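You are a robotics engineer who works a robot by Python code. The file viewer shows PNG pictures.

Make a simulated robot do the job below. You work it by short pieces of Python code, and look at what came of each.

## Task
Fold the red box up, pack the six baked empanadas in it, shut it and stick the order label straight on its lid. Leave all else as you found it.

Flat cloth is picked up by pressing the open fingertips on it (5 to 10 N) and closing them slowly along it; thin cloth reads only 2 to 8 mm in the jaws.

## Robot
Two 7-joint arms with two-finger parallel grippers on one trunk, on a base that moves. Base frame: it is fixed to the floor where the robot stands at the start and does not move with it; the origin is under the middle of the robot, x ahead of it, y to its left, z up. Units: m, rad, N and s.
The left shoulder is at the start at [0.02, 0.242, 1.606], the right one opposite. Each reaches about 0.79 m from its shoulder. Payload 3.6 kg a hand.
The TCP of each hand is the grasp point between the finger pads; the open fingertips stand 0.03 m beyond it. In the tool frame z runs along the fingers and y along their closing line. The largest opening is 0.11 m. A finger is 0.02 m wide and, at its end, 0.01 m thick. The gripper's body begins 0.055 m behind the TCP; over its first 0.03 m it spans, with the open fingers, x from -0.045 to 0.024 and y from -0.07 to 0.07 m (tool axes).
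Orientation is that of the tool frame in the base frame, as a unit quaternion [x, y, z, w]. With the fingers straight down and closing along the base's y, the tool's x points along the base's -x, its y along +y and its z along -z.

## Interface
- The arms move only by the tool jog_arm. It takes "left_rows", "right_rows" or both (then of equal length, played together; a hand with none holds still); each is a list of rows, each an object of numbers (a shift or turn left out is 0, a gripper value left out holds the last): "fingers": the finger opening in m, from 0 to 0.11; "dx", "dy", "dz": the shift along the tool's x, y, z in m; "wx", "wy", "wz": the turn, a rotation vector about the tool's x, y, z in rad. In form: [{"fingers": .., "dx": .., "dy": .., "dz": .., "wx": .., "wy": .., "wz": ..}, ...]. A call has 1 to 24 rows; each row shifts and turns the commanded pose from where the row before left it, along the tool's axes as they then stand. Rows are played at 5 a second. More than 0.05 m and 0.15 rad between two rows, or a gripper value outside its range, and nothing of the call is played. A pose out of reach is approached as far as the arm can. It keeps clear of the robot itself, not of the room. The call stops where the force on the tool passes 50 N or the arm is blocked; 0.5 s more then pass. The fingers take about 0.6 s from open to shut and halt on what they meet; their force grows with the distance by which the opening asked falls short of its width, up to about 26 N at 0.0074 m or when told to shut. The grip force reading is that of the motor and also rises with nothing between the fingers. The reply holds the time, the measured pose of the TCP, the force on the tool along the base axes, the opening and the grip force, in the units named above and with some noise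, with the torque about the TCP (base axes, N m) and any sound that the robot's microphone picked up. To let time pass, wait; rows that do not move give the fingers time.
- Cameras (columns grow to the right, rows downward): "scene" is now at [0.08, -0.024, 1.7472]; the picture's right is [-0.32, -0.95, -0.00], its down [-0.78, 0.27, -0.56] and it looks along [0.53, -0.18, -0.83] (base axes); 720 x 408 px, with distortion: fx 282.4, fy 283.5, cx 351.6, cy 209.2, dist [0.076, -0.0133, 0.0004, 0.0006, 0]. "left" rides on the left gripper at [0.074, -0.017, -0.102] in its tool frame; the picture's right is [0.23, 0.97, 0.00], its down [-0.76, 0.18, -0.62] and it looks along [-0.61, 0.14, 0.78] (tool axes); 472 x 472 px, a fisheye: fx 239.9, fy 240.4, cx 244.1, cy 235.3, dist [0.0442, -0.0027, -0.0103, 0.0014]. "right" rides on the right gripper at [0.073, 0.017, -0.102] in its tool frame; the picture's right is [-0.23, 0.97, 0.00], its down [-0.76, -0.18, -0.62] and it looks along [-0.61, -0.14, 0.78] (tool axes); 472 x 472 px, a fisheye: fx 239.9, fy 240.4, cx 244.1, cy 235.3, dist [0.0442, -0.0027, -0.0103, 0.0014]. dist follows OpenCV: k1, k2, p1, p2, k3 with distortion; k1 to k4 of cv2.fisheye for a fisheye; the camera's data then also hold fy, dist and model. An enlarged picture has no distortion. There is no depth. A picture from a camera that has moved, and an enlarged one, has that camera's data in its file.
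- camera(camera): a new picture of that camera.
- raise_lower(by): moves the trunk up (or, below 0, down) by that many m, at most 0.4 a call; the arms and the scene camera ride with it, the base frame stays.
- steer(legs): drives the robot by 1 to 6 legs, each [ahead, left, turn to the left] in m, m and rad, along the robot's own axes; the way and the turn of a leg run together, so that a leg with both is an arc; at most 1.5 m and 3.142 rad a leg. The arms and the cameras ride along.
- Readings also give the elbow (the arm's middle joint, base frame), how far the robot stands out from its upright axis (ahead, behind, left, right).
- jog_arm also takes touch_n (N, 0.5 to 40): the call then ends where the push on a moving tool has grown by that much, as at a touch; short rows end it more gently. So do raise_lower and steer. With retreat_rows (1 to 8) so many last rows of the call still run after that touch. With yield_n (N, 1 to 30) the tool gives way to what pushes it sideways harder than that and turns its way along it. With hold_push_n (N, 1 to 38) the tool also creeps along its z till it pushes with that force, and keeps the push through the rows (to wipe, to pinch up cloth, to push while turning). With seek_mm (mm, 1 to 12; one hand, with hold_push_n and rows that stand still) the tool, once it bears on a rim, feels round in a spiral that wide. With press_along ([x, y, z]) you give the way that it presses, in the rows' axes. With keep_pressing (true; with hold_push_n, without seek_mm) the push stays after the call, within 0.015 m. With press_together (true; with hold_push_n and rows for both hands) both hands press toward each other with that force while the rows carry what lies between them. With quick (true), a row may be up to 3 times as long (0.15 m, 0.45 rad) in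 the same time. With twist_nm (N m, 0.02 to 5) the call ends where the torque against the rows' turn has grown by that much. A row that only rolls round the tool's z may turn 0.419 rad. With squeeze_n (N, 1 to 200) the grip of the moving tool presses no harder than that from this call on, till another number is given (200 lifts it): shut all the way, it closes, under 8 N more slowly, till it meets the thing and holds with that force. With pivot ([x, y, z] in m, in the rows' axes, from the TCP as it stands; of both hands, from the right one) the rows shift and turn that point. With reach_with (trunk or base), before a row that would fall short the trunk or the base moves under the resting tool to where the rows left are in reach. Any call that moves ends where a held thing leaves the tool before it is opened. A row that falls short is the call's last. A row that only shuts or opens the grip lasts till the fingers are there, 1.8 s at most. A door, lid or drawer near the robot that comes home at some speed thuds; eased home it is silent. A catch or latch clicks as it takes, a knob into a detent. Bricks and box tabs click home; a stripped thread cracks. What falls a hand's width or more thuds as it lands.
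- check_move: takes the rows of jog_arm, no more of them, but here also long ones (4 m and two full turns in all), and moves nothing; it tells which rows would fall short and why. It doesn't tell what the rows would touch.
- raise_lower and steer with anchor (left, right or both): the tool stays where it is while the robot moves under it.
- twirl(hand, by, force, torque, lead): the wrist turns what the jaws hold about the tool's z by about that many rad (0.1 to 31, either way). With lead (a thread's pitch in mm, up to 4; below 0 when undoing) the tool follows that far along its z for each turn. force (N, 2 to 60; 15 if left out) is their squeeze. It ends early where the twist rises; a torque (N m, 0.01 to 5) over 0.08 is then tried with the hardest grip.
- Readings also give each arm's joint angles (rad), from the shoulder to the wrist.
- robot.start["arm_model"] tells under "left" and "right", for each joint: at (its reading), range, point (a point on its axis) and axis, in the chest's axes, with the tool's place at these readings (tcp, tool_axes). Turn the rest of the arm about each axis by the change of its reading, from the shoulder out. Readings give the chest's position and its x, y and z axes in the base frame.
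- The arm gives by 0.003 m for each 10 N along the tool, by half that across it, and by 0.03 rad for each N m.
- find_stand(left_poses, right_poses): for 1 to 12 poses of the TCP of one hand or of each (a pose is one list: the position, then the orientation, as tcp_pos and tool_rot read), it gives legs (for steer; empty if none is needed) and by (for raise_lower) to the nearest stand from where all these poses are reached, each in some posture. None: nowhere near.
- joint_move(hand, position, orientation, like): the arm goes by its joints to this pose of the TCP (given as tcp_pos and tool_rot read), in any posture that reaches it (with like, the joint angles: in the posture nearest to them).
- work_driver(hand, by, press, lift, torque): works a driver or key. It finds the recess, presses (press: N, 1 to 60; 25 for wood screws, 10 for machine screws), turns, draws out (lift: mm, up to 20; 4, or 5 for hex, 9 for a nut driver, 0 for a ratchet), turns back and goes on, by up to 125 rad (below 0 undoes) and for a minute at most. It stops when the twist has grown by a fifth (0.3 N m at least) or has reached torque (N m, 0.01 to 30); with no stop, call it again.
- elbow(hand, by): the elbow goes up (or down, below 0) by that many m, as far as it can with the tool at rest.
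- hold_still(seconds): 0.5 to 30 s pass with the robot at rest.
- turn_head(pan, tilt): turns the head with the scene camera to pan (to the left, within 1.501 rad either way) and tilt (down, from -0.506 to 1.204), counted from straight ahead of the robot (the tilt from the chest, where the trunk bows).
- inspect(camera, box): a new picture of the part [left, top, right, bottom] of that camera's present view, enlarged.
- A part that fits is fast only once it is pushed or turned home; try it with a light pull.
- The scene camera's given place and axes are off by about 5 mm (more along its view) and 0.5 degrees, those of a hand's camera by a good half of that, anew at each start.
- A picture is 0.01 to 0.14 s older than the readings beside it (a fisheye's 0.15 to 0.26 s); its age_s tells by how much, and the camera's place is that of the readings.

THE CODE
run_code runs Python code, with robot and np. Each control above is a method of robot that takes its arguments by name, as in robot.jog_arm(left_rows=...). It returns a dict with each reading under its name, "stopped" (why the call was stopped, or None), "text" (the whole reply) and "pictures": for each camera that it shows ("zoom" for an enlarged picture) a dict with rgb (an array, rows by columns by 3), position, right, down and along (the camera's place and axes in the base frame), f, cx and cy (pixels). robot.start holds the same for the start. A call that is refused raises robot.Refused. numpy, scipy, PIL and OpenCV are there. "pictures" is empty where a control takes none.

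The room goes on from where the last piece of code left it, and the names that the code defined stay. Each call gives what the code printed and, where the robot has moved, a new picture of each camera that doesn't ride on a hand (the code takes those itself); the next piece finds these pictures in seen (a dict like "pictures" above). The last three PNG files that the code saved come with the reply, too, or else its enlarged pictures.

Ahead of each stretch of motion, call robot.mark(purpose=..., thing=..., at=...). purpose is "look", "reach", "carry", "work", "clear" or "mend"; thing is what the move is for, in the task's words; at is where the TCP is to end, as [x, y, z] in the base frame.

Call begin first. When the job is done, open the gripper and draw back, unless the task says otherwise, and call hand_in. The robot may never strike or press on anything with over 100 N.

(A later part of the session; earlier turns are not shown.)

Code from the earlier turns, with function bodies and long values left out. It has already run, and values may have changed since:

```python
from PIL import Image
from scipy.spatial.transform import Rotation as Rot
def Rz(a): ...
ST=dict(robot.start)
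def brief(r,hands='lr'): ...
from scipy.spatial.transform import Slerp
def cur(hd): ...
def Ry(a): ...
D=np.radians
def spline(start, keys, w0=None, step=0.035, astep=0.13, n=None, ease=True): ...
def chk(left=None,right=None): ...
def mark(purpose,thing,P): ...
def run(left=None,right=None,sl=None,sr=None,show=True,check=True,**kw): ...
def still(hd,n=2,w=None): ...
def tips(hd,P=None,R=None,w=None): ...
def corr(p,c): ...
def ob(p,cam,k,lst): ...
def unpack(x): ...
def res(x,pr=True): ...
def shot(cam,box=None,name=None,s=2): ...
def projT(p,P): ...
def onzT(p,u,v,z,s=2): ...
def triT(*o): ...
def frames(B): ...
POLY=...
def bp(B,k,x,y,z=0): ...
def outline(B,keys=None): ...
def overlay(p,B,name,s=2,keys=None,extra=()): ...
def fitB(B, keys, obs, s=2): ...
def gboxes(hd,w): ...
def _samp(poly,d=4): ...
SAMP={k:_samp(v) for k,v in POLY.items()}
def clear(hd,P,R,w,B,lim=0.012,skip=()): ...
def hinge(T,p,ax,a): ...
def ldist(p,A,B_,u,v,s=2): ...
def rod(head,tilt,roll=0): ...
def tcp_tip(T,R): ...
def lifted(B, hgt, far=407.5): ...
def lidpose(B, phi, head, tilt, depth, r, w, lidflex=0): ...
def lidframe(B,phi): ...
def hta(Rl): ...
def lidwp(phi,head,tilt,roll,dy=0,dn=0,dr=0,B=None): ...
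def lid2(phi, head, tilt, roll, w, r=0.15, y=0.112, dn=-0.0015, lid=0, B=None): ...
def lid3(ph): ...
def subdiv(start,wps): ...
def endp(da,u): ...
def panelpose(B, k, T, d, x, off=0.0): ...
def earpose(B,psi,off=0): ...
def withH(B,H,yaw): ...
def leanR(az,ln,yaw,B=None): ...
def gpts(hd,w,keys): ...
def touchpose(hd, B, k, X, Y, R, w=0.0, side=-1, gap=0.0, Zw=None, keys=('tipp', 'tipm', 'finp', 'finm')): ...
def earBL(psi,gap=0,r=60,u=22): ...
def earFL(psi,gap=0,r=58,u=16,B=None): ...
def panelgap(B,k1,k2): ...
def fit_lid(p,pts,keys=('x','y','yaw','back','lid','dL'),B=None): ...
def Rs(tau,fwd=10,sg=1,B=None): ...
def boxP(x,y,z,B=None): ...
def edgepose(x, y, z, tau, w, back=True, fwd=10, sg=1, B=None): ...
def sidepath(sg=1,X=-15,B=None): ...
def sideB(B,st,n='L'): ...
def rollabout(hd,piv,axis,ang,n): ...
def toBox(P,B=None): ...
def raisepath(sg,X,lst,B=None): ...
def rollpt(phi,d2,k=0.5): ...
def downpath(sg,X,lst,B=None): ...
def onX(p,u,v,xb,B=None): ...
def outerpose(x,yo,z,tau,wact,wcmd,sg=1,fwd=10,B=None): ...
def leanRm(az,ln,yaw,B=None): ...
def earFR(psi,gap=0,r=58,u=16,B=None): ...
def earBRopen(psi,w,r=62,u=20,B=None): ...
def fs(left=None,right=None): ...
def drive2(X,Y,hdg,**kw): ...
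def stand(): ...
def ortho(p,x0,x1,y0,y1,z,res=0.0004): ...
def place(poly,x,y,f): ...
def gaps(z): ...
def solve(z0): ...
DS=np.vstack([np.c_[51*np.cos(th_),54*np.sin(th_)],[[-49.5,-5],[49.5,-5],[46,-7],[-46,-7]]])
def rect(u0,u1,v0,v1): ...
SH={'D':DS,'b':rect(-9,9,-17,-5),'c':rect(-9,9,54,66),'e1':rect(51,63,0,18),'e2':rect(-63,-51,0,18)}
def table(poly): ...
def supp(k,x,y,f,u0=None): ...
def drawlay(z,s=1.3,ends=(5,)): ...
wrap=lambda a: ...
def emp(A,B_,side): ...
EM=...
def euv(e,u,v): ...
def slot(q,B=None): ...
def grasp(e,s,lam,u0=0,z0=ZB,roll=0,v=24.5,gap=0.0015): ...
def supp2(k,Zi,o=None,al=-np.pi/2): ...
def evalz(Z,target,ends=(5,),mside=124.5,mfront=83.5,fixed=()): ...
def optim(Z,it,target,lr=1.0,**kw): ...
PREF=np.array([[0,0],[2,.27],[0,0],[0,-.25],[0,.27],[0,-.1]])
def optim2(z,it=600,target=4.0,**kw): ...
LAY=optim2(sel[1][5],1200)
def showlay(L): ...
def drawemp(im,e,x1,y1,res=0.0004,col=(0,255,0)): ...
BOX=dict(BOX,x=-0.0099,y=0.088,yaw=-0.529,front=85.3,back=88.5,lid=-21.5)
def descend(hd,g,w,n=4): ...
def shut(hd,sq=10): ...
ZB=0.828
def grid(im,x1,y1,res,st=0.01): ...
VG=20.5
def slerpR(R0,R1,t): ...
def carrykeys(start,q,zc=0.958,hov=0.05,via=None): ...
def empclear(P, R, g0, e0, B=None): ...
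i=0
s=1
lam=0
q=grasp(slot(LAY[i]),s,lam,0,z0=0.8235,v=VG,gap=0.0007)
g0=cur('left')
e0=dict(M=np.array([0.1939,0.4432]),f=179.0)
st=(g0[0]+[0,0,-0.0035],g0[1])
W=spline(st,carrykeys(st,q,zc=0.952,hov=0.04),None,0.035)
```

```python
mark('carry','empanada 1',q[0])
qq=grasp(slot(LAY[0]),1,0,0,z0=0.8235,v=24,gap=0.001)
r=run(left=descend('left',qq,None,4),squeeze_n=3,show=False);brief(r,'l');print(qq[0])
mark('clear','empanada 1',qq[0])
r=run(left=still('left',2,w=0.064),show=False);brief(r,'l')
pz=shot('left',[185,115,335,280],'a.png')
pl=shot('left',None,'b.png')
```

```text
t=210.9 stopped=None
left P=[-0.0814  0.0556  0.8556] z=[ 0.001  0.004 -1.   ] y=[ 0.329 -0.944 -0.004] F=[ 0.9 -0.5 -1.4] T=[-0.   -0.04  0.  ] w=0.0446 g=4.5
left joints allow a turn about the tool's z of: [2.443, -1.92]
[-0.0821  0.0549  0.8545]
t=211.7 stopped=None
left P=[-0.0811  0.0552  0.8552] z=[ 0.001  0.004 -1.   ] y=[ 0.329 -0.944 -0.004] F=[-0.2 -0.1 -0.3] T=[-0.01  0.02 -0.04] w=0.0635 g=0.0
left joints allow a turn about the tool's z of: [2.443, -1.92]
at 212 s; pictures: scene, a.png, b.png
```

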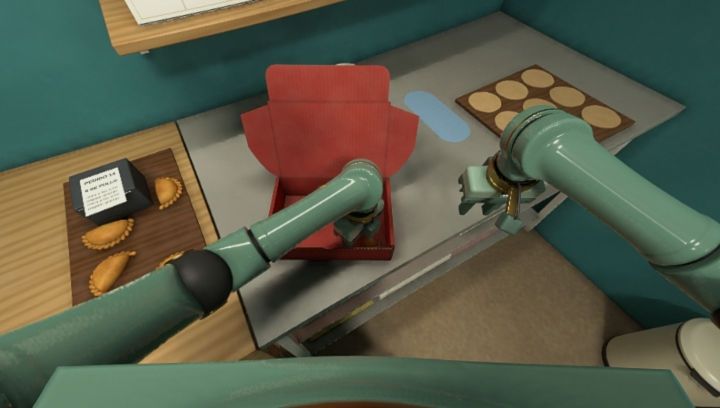

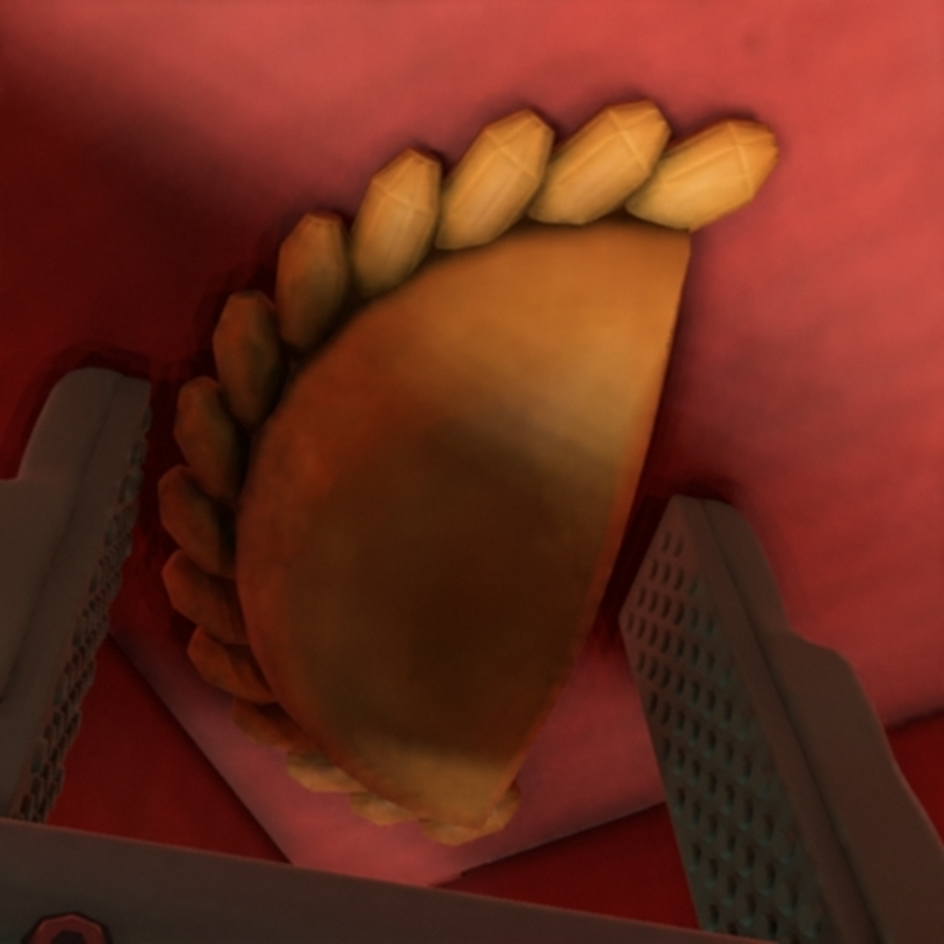

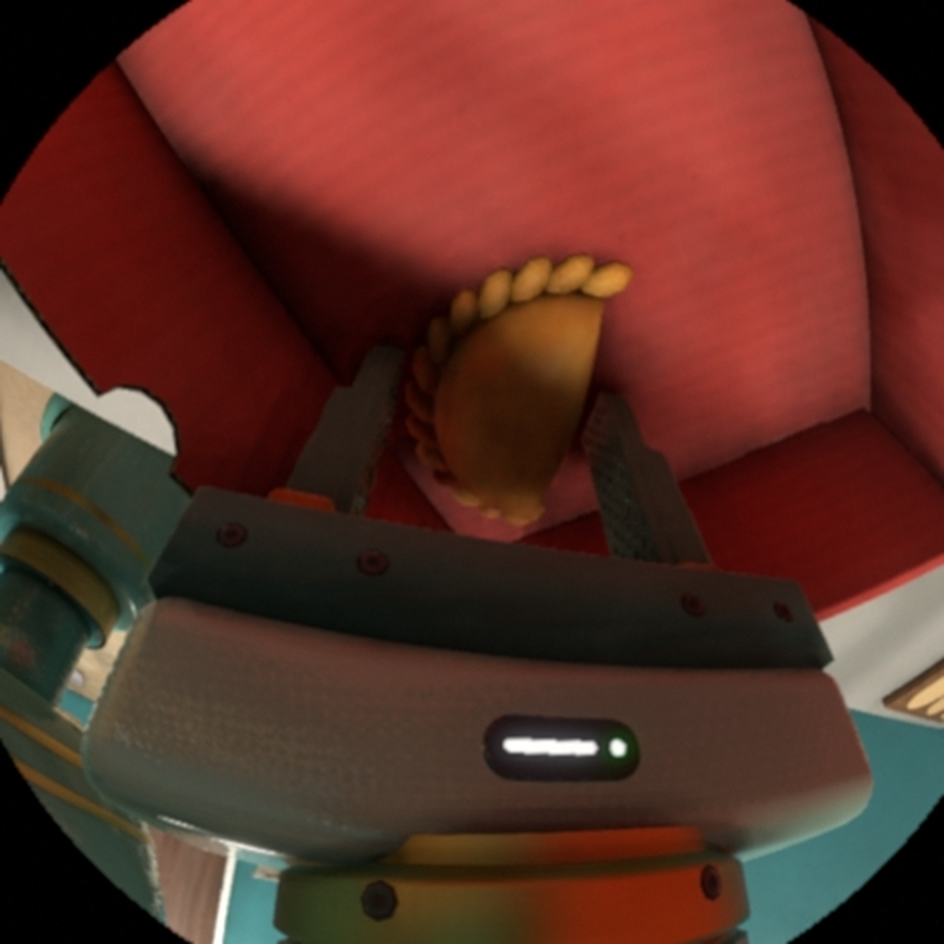

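```python
VG=25
def boxcloud(x0,x1,y0,y1,z0,z1,st=0.003):
    xs,ys,zs=[np.linspace(a,b,max(2,int((b-a)/st)+1)) for a,b in ((x0,x1),(y0,y1),(z0,z1))]
    G=np.array(np.meshgrid(xs,ys,zs,indexing='ij')).reshape(3,-1).T
    m=(G[:,0]==x0)|(G[:,0]==x1)|(G[:,1]==y0)|(G[:,1]==y1)|(G[:,2]==z1);return G[m]
def rotP(G): c=np.array([0.318,0.5125,0]);return (G-c)@Rz(D(1.6)).T+c
OBS={'printer':rotP(boxcloud(0.2645,0.370,0.4545,0.572,0.828,0.899)),'label':rotP(boxcloud(0.231,0.344,0.4748,0.5512,0.8995,0.9005)),'bar':rotP(boxcloud(0.254,0.265,0.4625,0.564,0.896,0.900))}
def ecloud(e,z0):
    out=[]
    for sc,hh in ((1,0.005),(0.82,0.012),(0.6,0.022),(0.3,0.027)):
        for u,v in DS[:31:1].tolist()+[[a,-4] for a in np.linspace(-46,46,15)]: out.append(np.r_[euv(e,u*sc,14+(v-14)*sc if v>0 else v+(1-sc)**2*20),z0+hh])
    return np.array(out)
def obsclear(hd,P,R,w,obs,lim=0.006):
    out=[];G=gboxes(hd,w)
    for k,C in obs.items():
        q=(C-P)@R
        for g,(lo,hi) in G.items():
            e=np.maximum(lo-q,q-hi);d=(np.linalg.norm(np.maximum(e,0),axis=1)+np.minimum(e.max(1),0)).min()
            if d<lim: out.append((round(float(d)*1000,1),g,k))
    return sorted(out)
def allobs(skip=()):
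    o=dict(OBS)
    for n,e in EM.items():
        if n not in skip and n not in DONE: o['E%d'%n]=ecloud(e,ZB)
    for n,e in DONE.items(): o['in%d'%n]=ecloud(e,0.8235)
    return o
def sweepcheck(W,skip=(),lim=0.005,w0=0.06):
    o=allobs(skip)
    for q_ in W:
        w=q_[2] if len(q_)>2 and q_[2] is not None else w0
        c=[c for c in clear('left',q_[0],q_[1],w,BOX,lim,skip=('base',)) if c[2]!='table']+obsclear('left',q_[0],q_[1],w,o,lim)
        if c: print('  near',q_[0],sorted(c)[:4])
DONE={3:slot(LAY[0])}
def reachkeys(start,g,w,zc=0.945,hov=0.075,w0=0.064):
    P,R=start;Pg,Rg=g;up=-R[:,2];ug=-Rg[:,2]
    a=P+up*0.05;a2=P+up*(zc-0.012-P[2])/up[2];b=Pg+ug*hov;m=(a2+b)/2;m[2]=max(zc+0.008,b[2]+0.005)
    return [(a,R,w0),(a2+(m-a2)*0.06,slerpR(R,Rg,0.06),w0),(m,slerpR(R,Rg,0.6),(w+w0)/2),(b+(m-b)*0.1,Rg,w),(Pg+ug*(hov-0.03),Rg,w)]
g=grasp(EM[4],1,15,8,z0=ZB,roll=4,v=27.5,gap=0.001)
W=spline(cur('left'),reachkeys(cur('left'),g,0.07,hov=0.095),0.064,0.035)
print(len(W),g[0]);sweepcheck(W+descend('left',g,0.07)[-1:]+[(g[0]-g[1][:,2]*d,g[1],0.07) for d in (0.02,0.04)]);chk(left=W);
```

```text
22 [0.2129 0.5679 0.8629]
  near [-0.0811  0.055   0.8759] [(4.5, 'finm', 'front')]
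  near [0.2088 0.5848 0.9256] [(4.9, 'tipp', 'bar')]
  near [0.2129 0.5679 0.8629] [(-2.2, 'finp', 'printer'), (2.2, 'finp', 'bar'), (3.1, 'tipp', 'printer'), (3.8, 'tipp', 'E4')]
  near [0.2116 0.5731 0.8822] [(-0.9, 'finp', 'printer'), (2.2, 'finp', 'bar'), (4.3, 'tipp', 'printer')]
  near [0.2103 0.5783 0.9015] [(0.3, 'finp', 'printer'), (2.5, 'tipp', 'bar'), (3.3, 'finp', 'bar')]
every row is in reach
at 212 s; pictures: scene
```

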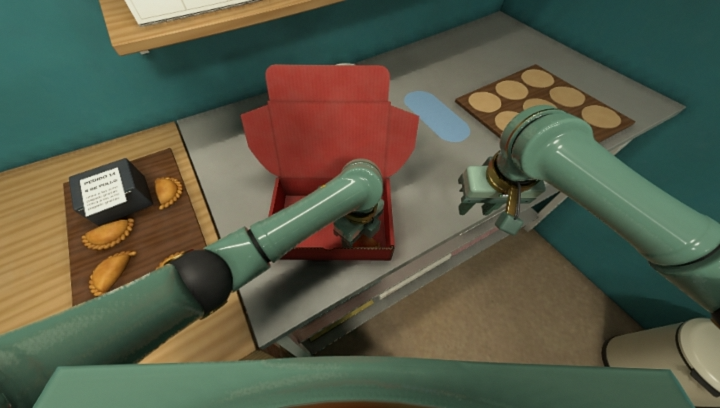

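```python
g=grasp(EM[4],1,15,8,z0=ZB,roll=4,v=29,gap=0.001)
W=spline(cur('left'),reachkeys(cur('left'),g,0.07,hov=0.11),0.064,0.038)
sweepcheck(W)
mark('reach','empanada 2',g[0])
r=run(left=W,show=False);brief(r,'l');print(W[-1][0])
pl=shot('left',None,'a.png')
p=shot('scene',[255,165,405,270],'b.png')
im=ortho(pl,0.15,0.30,0.44,0.64,0.8335,0.0002);grid(im,0.30,0.64,0.0002)
drawemp(im,EM[4],0.30,0.64,0.0002)
Image.fromarray(im).save('c.png')
```

```text
near [-0.0811  0.055   0.877 ] [(4.6, 'finm', 'front')]
t=216.6 stopped=None
left P=[0.2066 0.5894 0.9394] z=[ 0.059 -0.264 -0.963] y=[ 0.998 -0.019  0.066] F=[0.1 0.  0. ] T=[-0.01 -0.    0.02] w=0.0697 g=0.1
left joints allow a turn about the tool's z of: [2.094, -3.84]
[0.2063 0.5887 0.94  ]
at 217 s; pictures: scene, a.png, b.png, c.png
```

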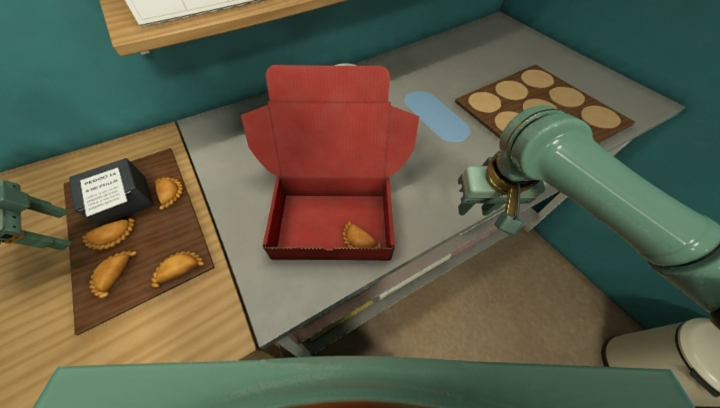

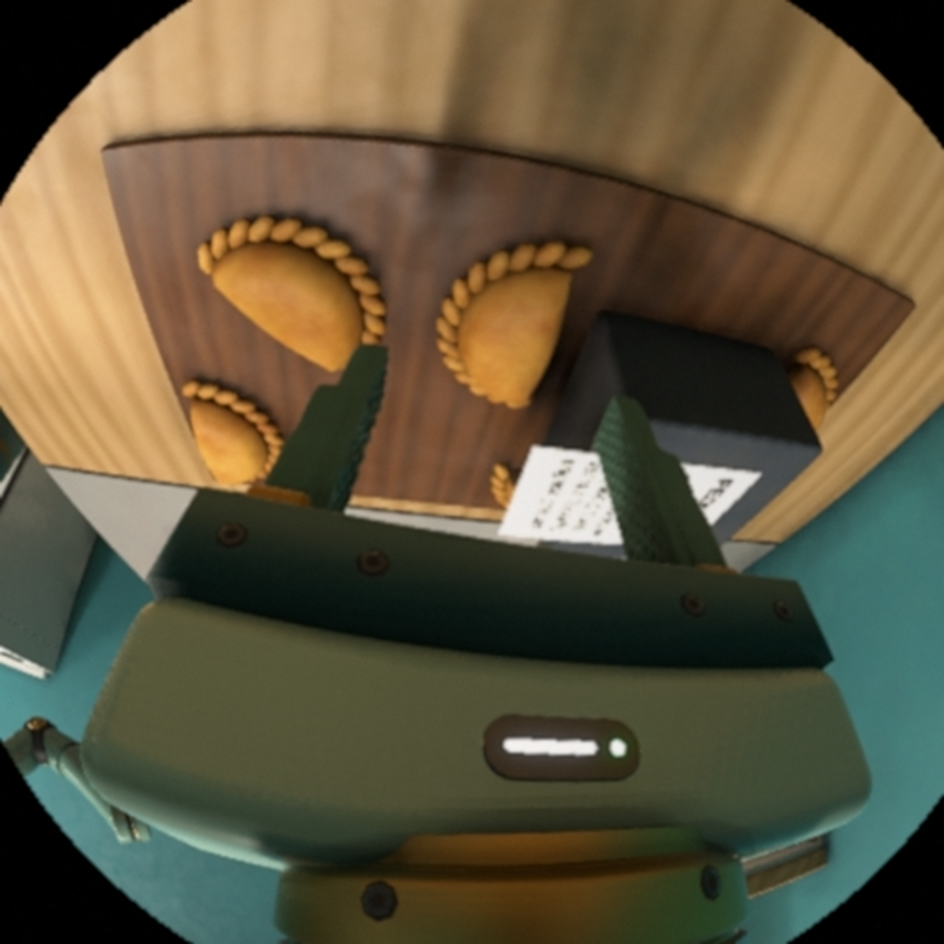

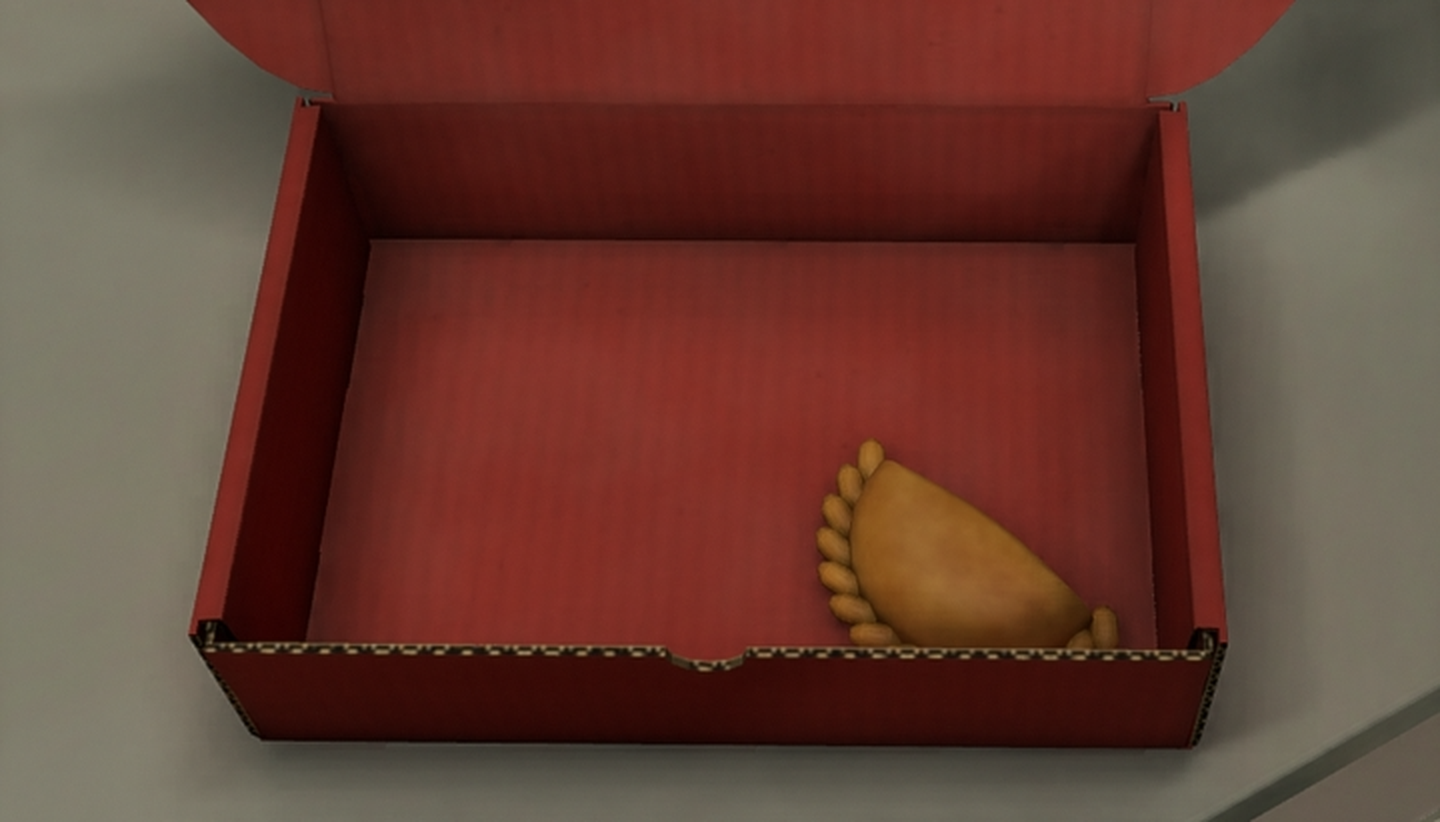

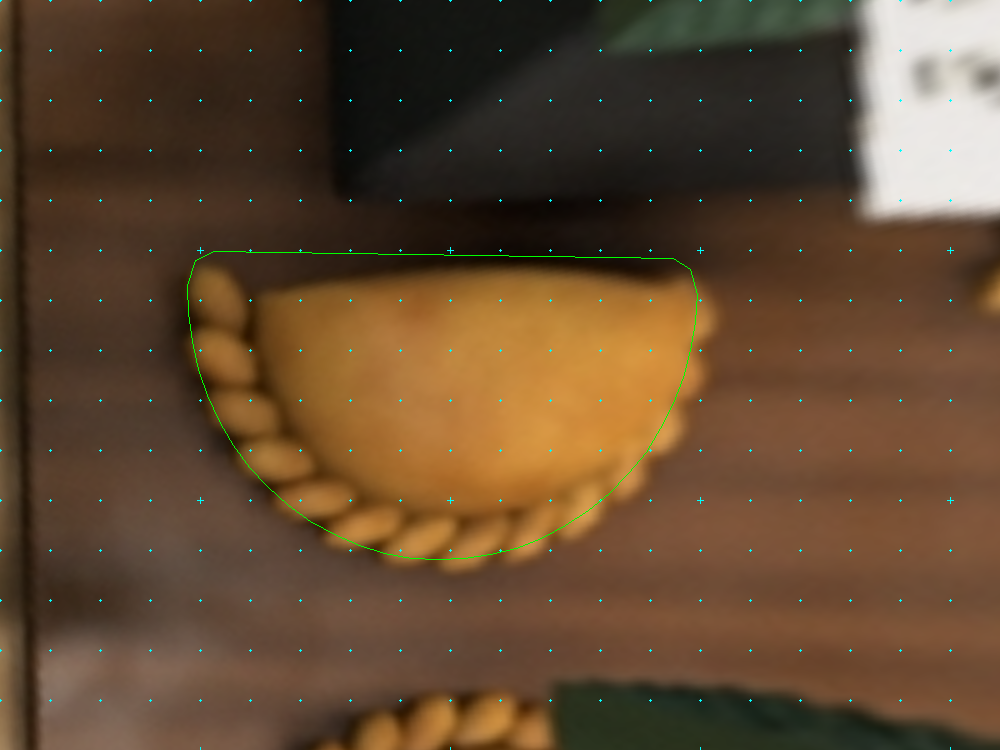

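```python
for uv in ((805,357),(817,360),(826,372),(831,388)): print('E6 knob',onzT(pl,*uv,0.8335))
print('printer rear-left foot',onzT(pl,773,349,0.828),'board corner',onzT(pl,914,303,0.828))
a,b=toBox(onzT(p,871,456,0.829)),toBox(onzT(p,1104,627,0.829));print('in box',a,b,[toBox(np.r_[euv(DONE[3],u,0),0.829]) for u in (-46.2,46.2)],toBox(onzT(p,819,580,0.829)))
EM[4]['M']=np.array([0.2400,0.5505])
g=grasp(EM[4],1,15,8,z0=ZB,roll=4,v=29,gap=0.001)
r=run(left=descend('left',g,0.07,5),show=False);brief(r,'l');print(g[0])
if abs(ST['left_ft_force'][2])<6: r=shut('left',3)
pl=shot('left',None,'a.png')
```

```text
E6 knob [0.3904 0.5786 0.8335]
E6 knob [0.4003 0.5793 0.8335]
E6 knob [0.414  0.5734 0.8335]
E6 knob [0.4284 0.5633 0.8335]
printer rear-left foot [0.371  0.5736 0.828 ] board corner [0.4451 0.6377 0.828 ]
in box [  1.6 -41.5   7.3] [ -57.2 -112.6    7.3] [array([ -57.5, -115.7,    7.3]), array([  2.6, -45.5,   7.3])] [-42.1 -26.2   7.3]
t=218.0 stopped=None
left P=[0.2105 0.567  0.8629] z=[ 0.064 -0.258 -0.964] y=[ 0.997 -0.018  0.071] F=[-0.2 -0.2  0.2] T=[ 0.04 -0.   -0.02] w=0.0697 g=0.0
left joints allow a turn about the tool's z of: [1.92, -5.061]
[0.2093 0.5668 0.8629]
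t=219.6 stopped=None
left P=[0.21  0.567 0.864] z=[ 0.066 -0.257 -0.964] y=[ 0.997 -0.011  0.071] F=[ 0.2 -0.8  1.5] T=[-0.04  0.02  0.02] w=0.0515 g=3.8
left joints allow a turn about the tool's z of: [1.92, -5.061]
at 220 s; pictures: scene, a.png
```

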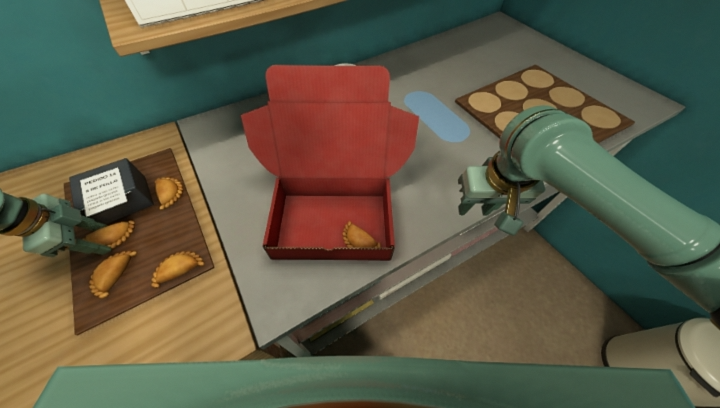

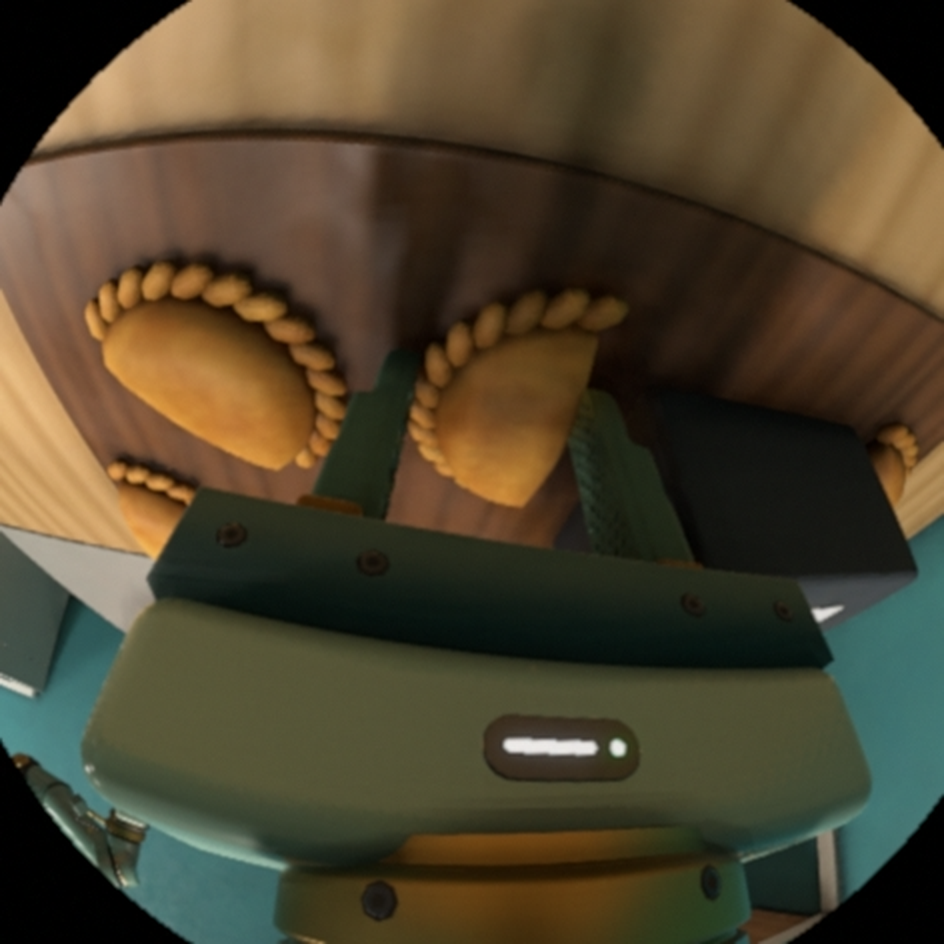

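```python
def setdone(n,i,a,b):
    # a,b: end knobs in box mm; a at u=-46, b at u=+46
    a=np.array(a[:2]);b=np.array(b[:2]);d=b-a;f=np.arctan2(d[1],d[0])+np.pi/2;c=(a+b)/2+24.5*np.array([np.cos(f),np.sin(f)])
    print('planned',np.round(LAY[i,:2],1),round(wrap(np.degrees(LAY[i,2])),1),'found',np.round(c,1),round(wrap(np.degrees(f)),1),'chord',round(np.linalg.norm(d),1))
    LAY[i,:3]=[c[0],c[1],f];DONE[n]=slot(LAY[i])
setdone(3,0,b,a)
kn=onzT(pl,607,313,0.8335);print('left knob',kn,'tips',tips('left'))
PREF[1]=[8,0.268];LAY[1,3:]=PREF[1]
LAY=optim2(LAY,600,fixed=(0,));showlay(LAY)
g0=cur('left');T0=g0[0]+0.03*g0[1][:,2]
u_in=(kn[1]-T0[1])*1000;print('u offset',46.2-u_in)
```

```text
planned [-46.1 -64.7] 139.4 found [-46.7 -61.4] 140.4 chord 92.3
left knob [0.2354 0.5971 0.8335] tips [array([0.2377, 0.559 , 0.8369]), array([0.1863, 0.5595, 0.8332])]
E [28.7] min gap [1.1]
[[-46.7 -61.4 140.4   0.2   0. ]
 [ 47.1  63.4 -55.2   8.   15. ]
 [-39.1  15.8 116.2   8.2   0. ]
 [ 38.2 -79.8  77.4  -3.6 -15.6]
 [ 47.  -14.2 -60.1  -2.2  15.1]
 [-34.5  91.2 120.7  -0.   -5.7]]
u offset 8.375233790454665
at 220 s; pictures: none, as the robot has not moved
```

```python
from scipy.spatial import cKDTree
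def heldcheck(W,g0,e0,skip,lim=0.004):
    loc=(ecloud(e0,ZB)-g0[0])@g0[1];o=allobs(skip);F=frames(BOX)
    o.update({k:(SAMP[k]@F[k].T)[:,:3] for k in POLY if k!='base'});T={k:cKDTree(v) for k,v in o.items()}
    for q_ in W:
        w=loc@q_[1].T+q_[0];c=sorted((round(float(t.query(w)[0].min())*1000,1),k) for k,t in T.items())
        if c[0][0]<lim*1000: print('  held near',q_[0],c[:2])
q=grasp(slot(LAY[1]),1,15,8.4,z0=0.8235,roll=4,v=25.3,gap=0.002)
e0=dict(M=np.array([0.2373,0.551]),f=179.0)
P,R=g0
ks=carrykeys(g0,q,zc=0.955,hov=0.045,via=(0.085,0.33))
ks=[(P+np.array([-0.012,0.002,0.016]),R),(P+np.array([-0.034,0.0,0.052]),slerpR(R,q[1],0.03))]+ks[1:]
W=spline(g0,ks,None,0.036)
full=W+[(q[0]-q[1][:,2]*d,q[1]) for d in (0.02,0)]
sweepcheck(full,skip=(4,),w0=0.054,lim=0.003);heldcheck(full,g0,e0,(4,),0.008);print(len(W));chk(left=W);
```

```text
held near [0.0469 0.1149 0.8594] [(6.2, 'back'), (18.9, 't2L')]
19
every row is in reach
at 220 s; pictures: scene
```

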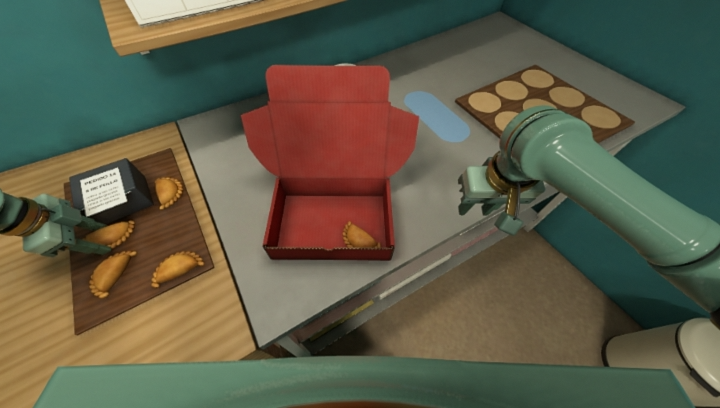

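```python
mark('carry','empanada 2',q[0])
r=run(left=W,show=False);brief(r,'l');print(W[-1][0])
pl=shot('left',None,'a.png')
```

```text
t=220.9 stopped=stopped in row 5 (left hand): the held thing left the tool; the commanded pose is now the measured one
left P=[0.1683 0.5625 0.9207] z=[ 0.105 -0.24  -0.965] y=[0.992 0.094 0.084] F=[0.1 0.1 0.2] T=[ 0.   -0.02  0.01] w=0.0385 g=0.1
left joints allow a turn about the tool's z of: [2.269, -3.665]
stopped in row 5 (left hand): the held thing left the tool; the commanded pose is now the measured one
[0.0355 0.111  0.9028]
at 222 s; pictures: scene, a.png
```

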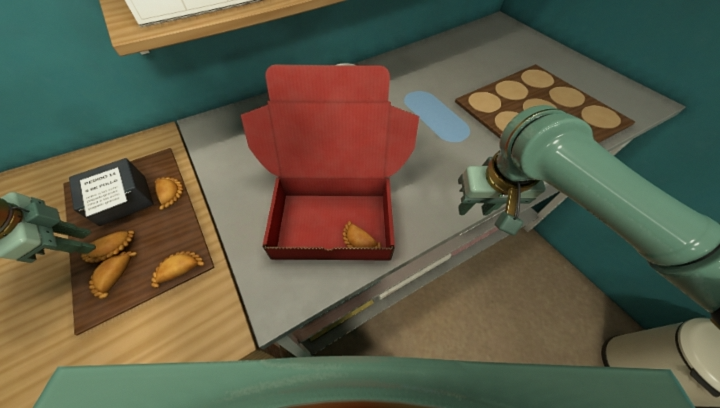

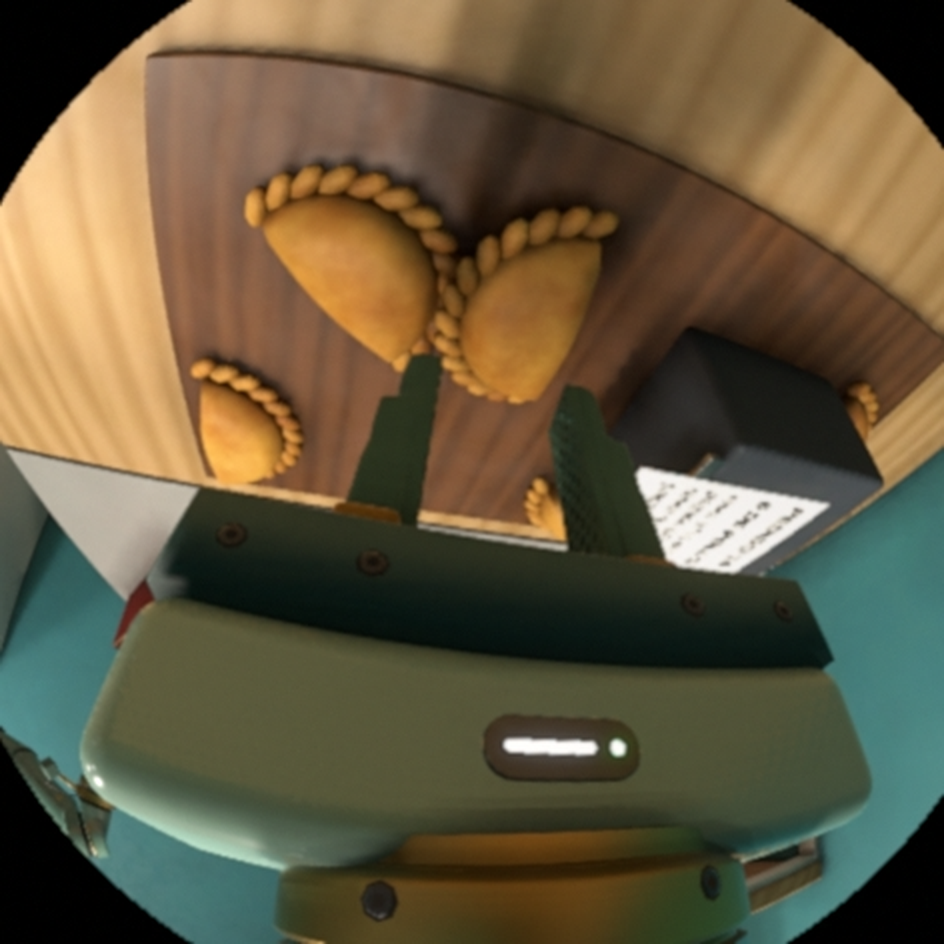

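```python
ps=shot('scene',[70,215,150,305],'b.png')
im=np.hstack([ortho(q_,0.05,0.27,0.47,0.63,0.8335,0.00025) for q_ in (pl,ps)])
for k in (0,1):
    sub=np.ascontiguousarray(im[:,k*640:(k+1)*640]);grid(sub,0.27,0.63,0.00025);drawemp(sub,EM[2],0.27,0.63,0.00025);im[:,k*640:(k+1)*640]=sub
Image.fromarray(im).save('a.png');print(im.shape)
```

```text
(881, 1282, 3)
at 223 s; pictures: b.png, a.png
```

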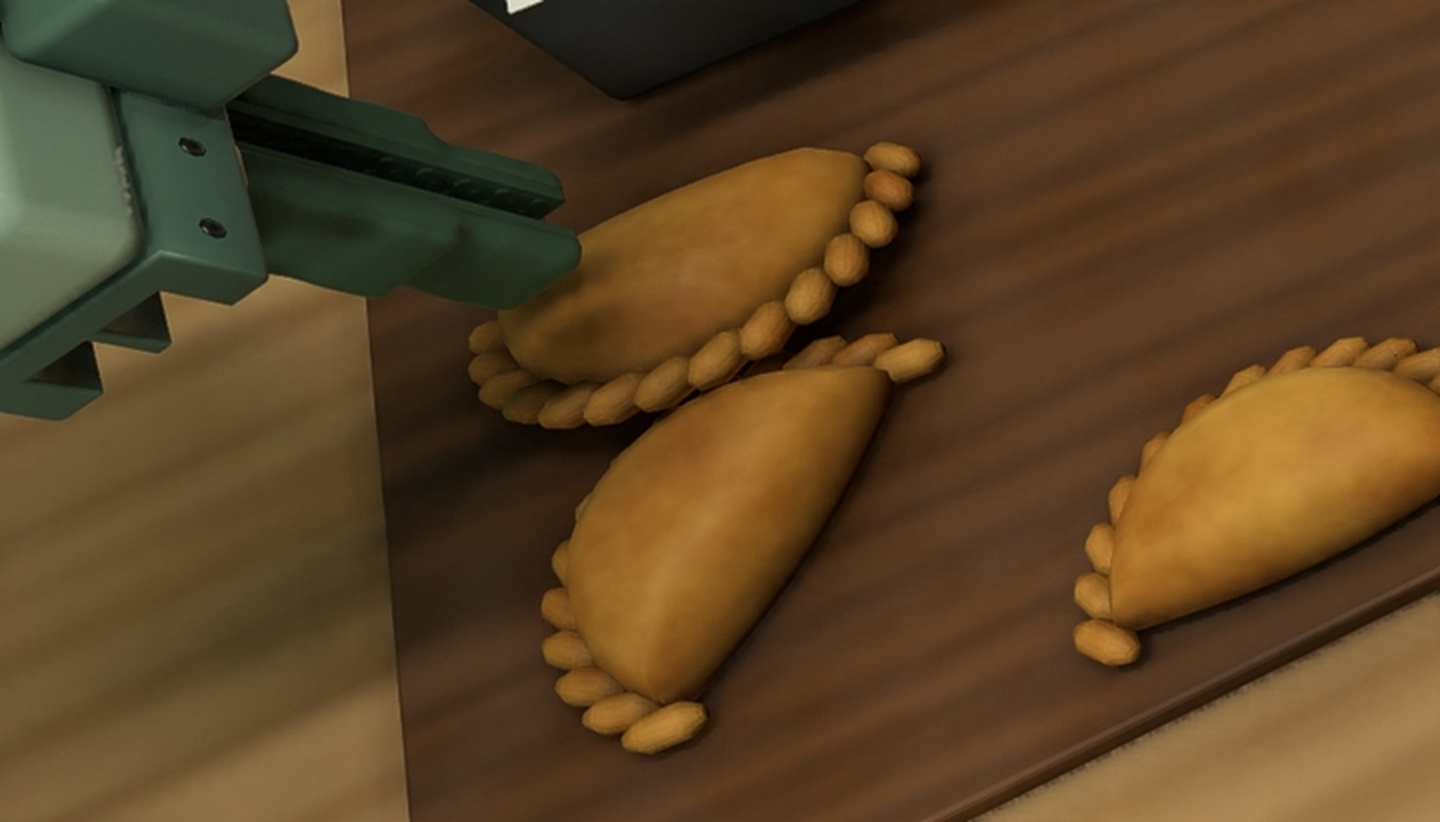

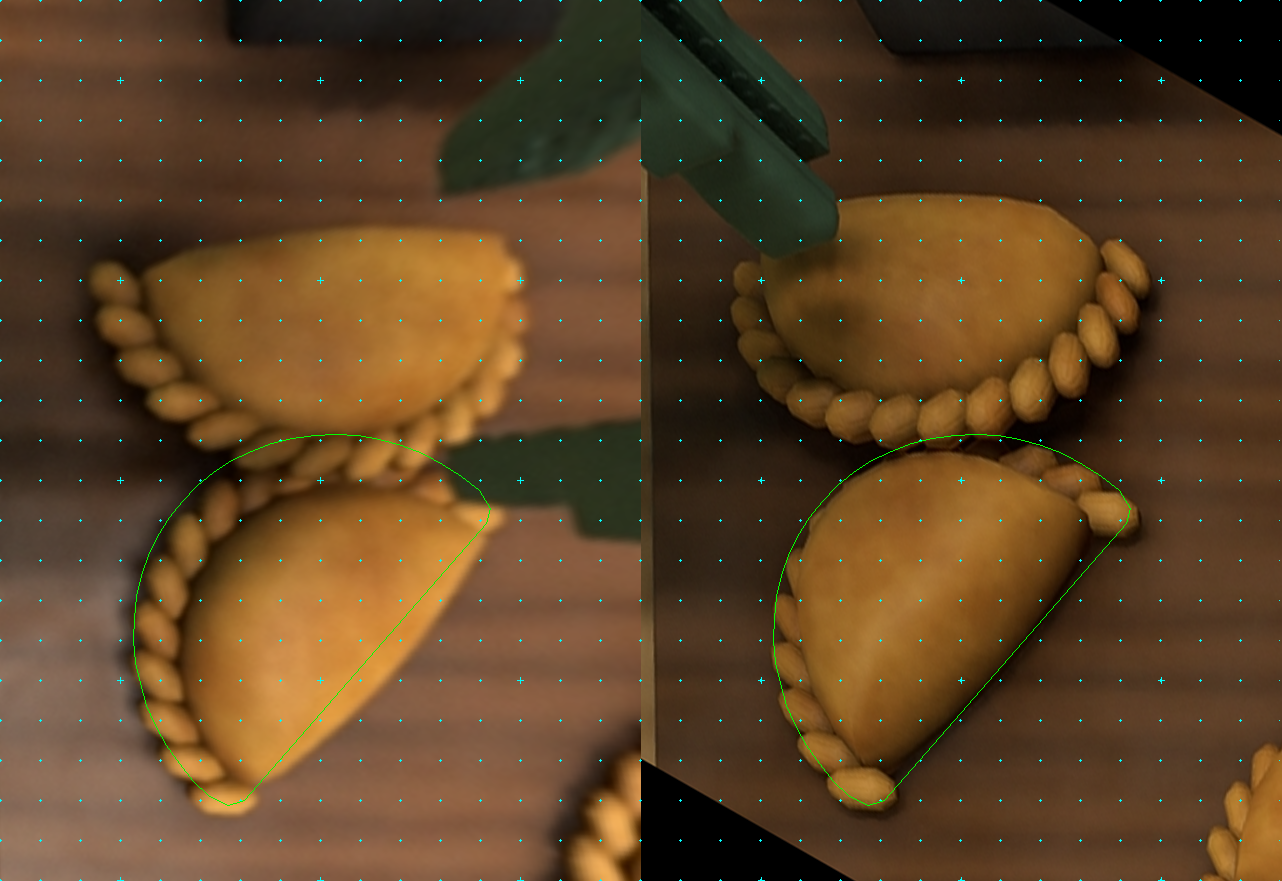

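```python
EM[2]=emp((0.0722,0.5745),(0.1413,0.5128),1);EM[4]=emp((0.2000,0.6005),(0.2030,0.5080),-1)
print(EM[2],EM[4])
LAY=LAY[[0,2,1,3,4,5]];PREF=PREF[[0,2,1,3,4,5]];PREF[1]=[-4,0];PREF[2]=[2,0.25]
def optim3(z,lock=(),it=600,target=4.0,**kw):
    Z=z[None].copy();m=np.zeros_like(Z);sc=np.array([1,1,1/900.,1.,1/3000.]);fx=kw.get('fixed',())
    for i in lock: Z[0,i,3:]=PREF[i]
    for t in range(it):
        E_,G,mn=evalz(Z,target,**kw);G[0,:,3]+=0.08*(Z[0,:,3]-PREF[:,0]);G[0,:,4]+=200*(Z[0,:,4]-PREF[:,1])
        for i in fx: G[0,i]=0
        for i in lock: G[0,i,3:]=0
        m=0.75*m+G*sc*0.03;Z=Z-m;Z[:,:,3]=np.clip(Z[:,:,3],-12,12);Z[:,:,4]=np.clip(Z[:,:,4],-0.28,0.28)
    E_,G,mn=evalz(Z,target,**kw);print('E',E_.round(1),'min gap',mn.round(1));return Z[0]
SH.update({'b':rect(-9,9,-15,-4),'c':rect(-9,9,54,65),'fu':rect(-10,10,-24,74)});TB={k:table(v) for k,v in SH.items()}
LAY=optim3(LAY,lock=(1,),fixed=(0,));showlay(LAY)
g=grasp(EM[2],-1,0,-4,z0=ZB,v=23,gap=0.0006)
P,R=cur('left')
W=spline((P,R),[(P*0.45+g[0]*0.55+[0,0,0.03],slerpR(R,g[1],0.65),0.06),(g[0]+[0,0,0.04],g[1],0.07)],0.03,0.03)
sweepcheck(W+[(g[0]+[0,0,d],g[1],0.07) for d in (0.02,0.01,0)],lim=0.006)
mark('mend','empanada 2 (the neighbour of the slipped one)',g[0])
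r=run(left=W+[W[-1]],squeeze_n=6,show=False);brief(r,'l');print(W[-1][0])
pl=shot('left',None,'b.png')
im=ortho(pl,0.05,0.23,0.47,0.63,0.8335,0.0002);grid(im,0.23,0.63,0.0002);drawemp(im,EM[2],0.23,0.63,0.0002)
Image.fromarray(im).save('a.png')
```

```text
{'M': array([0.1068, 0.5436]), 'f': np.float64(48.23805258726202)} {'M': array([0.2015, 0.5543]), 'f': np.float64(-178.14240962967975)}
E [37.] min gap [0.4]
[[-46.7 -61.4 140.4   0.2   0. ]
 [-39.3  17.9 117.6  -4.    0. ]
 [ 47.7  62.9 -55.1   2.1  14.3]
 [ 38.2 -79.8  77.8  -0.  -14. ]
 [ 46.  -13.2 -61.2  -2.5  15.1]
 [-33.5  92.4 118.2  -0.   -5.8]]
  near [0.1191 0.5635 0.8586] [(4.0, 'tipp', 'E2'), (5.0, 'tipp', 'E4')]
t=225.4 stopped=None
left P=[0.1194 0.5636 0.8965] z=[ 0.001 -0.002 -1.   ] y=[ 0.664  0.748 -0.001] F=[-0.2 -0.2 -0.4] T=[ 0.04 -0.03 -0.02] w=0.0699 g=0.0
left joints allow a turn about the tool's z of: [3.316, -2.618]
[0.1191 0.5635 0.8986]
at 225 s; pictures: scene, b.png, a.png
```

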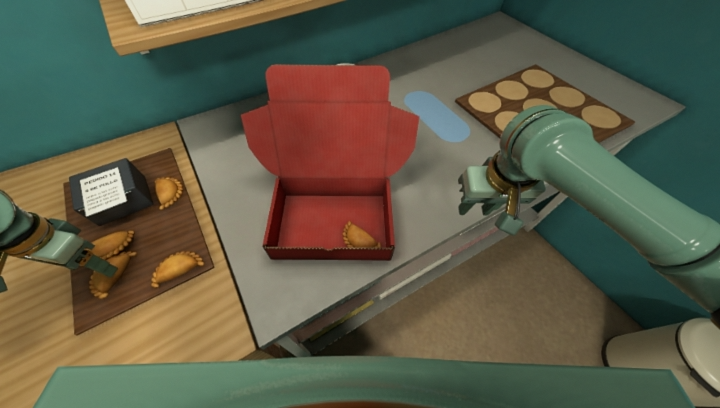

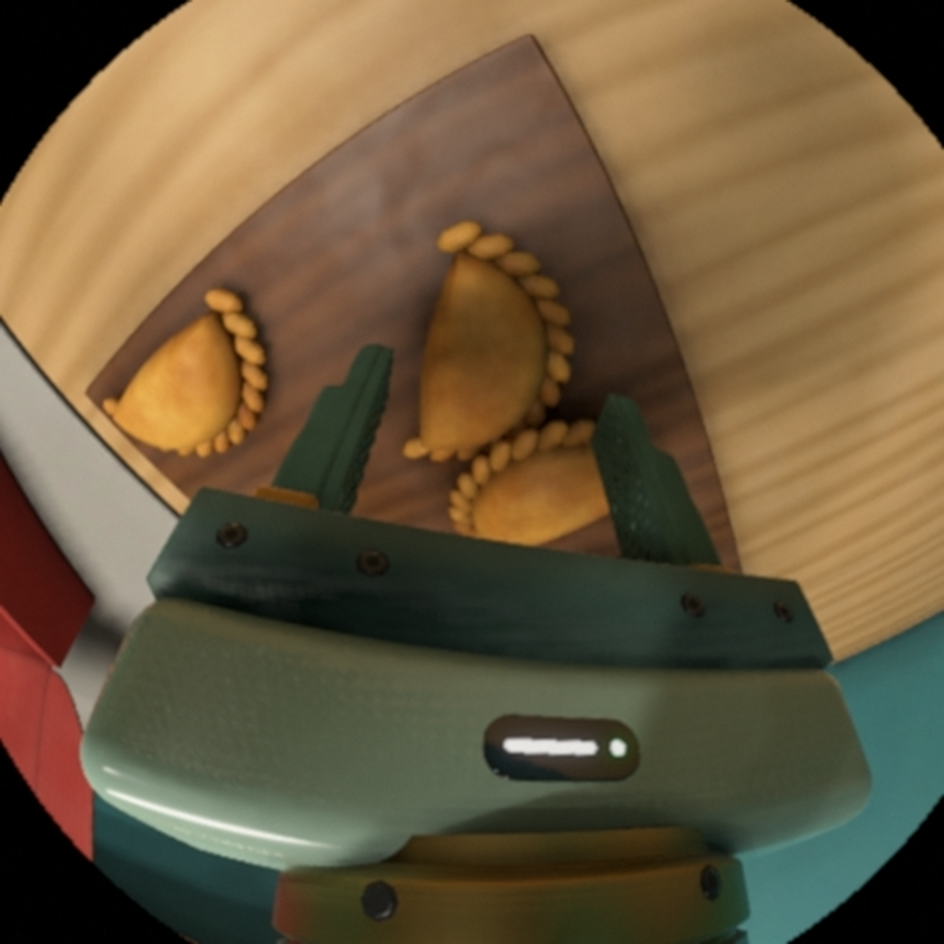

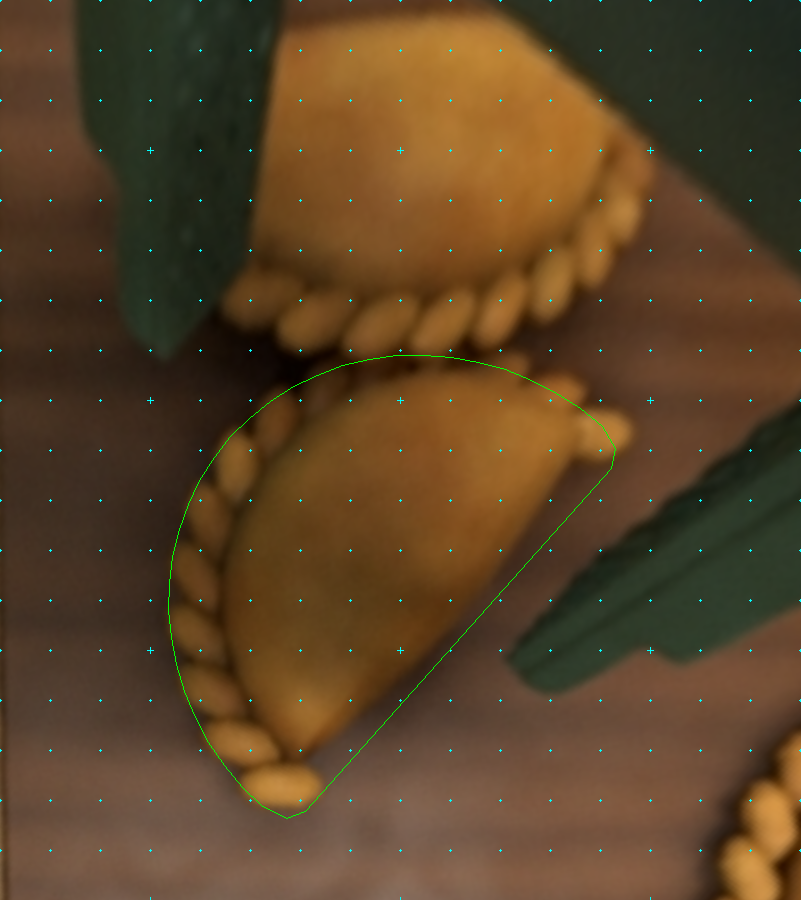

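```python
r=run(left=descend('left',g,0.07,4)+[(g[0],g[1],0.07)],show=False);brief(r,'l');print(g[0])
if abs(ST['left_ft_force'][2])<6: r=shut('left',6)
pl=shot('left',None,'b.png')
g0=cur('left')
im=ortho(pl,0.05,0.23,0.47,0.63,0.8335,0.0002);grid(im,0.23,0.63,0.0002);drawemp(im,EM[2],0.23,0.63,0.0002)
Image.fromarray(im).save('a.png')
```

```text
t=226.6 stopped=None
left P=[0.1198 0.5642 0.8608] z=[ 0.001 -0.002 -1.   ] y=[ 0.666  0.746 -0.001] F=[ 0.5  0.1 -0.8] T=[ 0.03  0.02 -0.01] w=0.0699 g=0.0
left joints allow a turn about the tool's z of: [3.142, -4.712]
[0.1191 0.5635 0.8586]
t=228.6 stopped=None
left P=[0.1194 0.5641 0.8608] z=[ 0.  0. -1.] y=[0.666 0.746 0.   ] F=[1.3 0.3 1.2] T=[-0.04  0.01  0.05] w=0.0497 g=3.7
left joints allow a turn about the tool's z of: [3.142, -4.712]
at 229 s; pictures: scene, b.png, a.png
```

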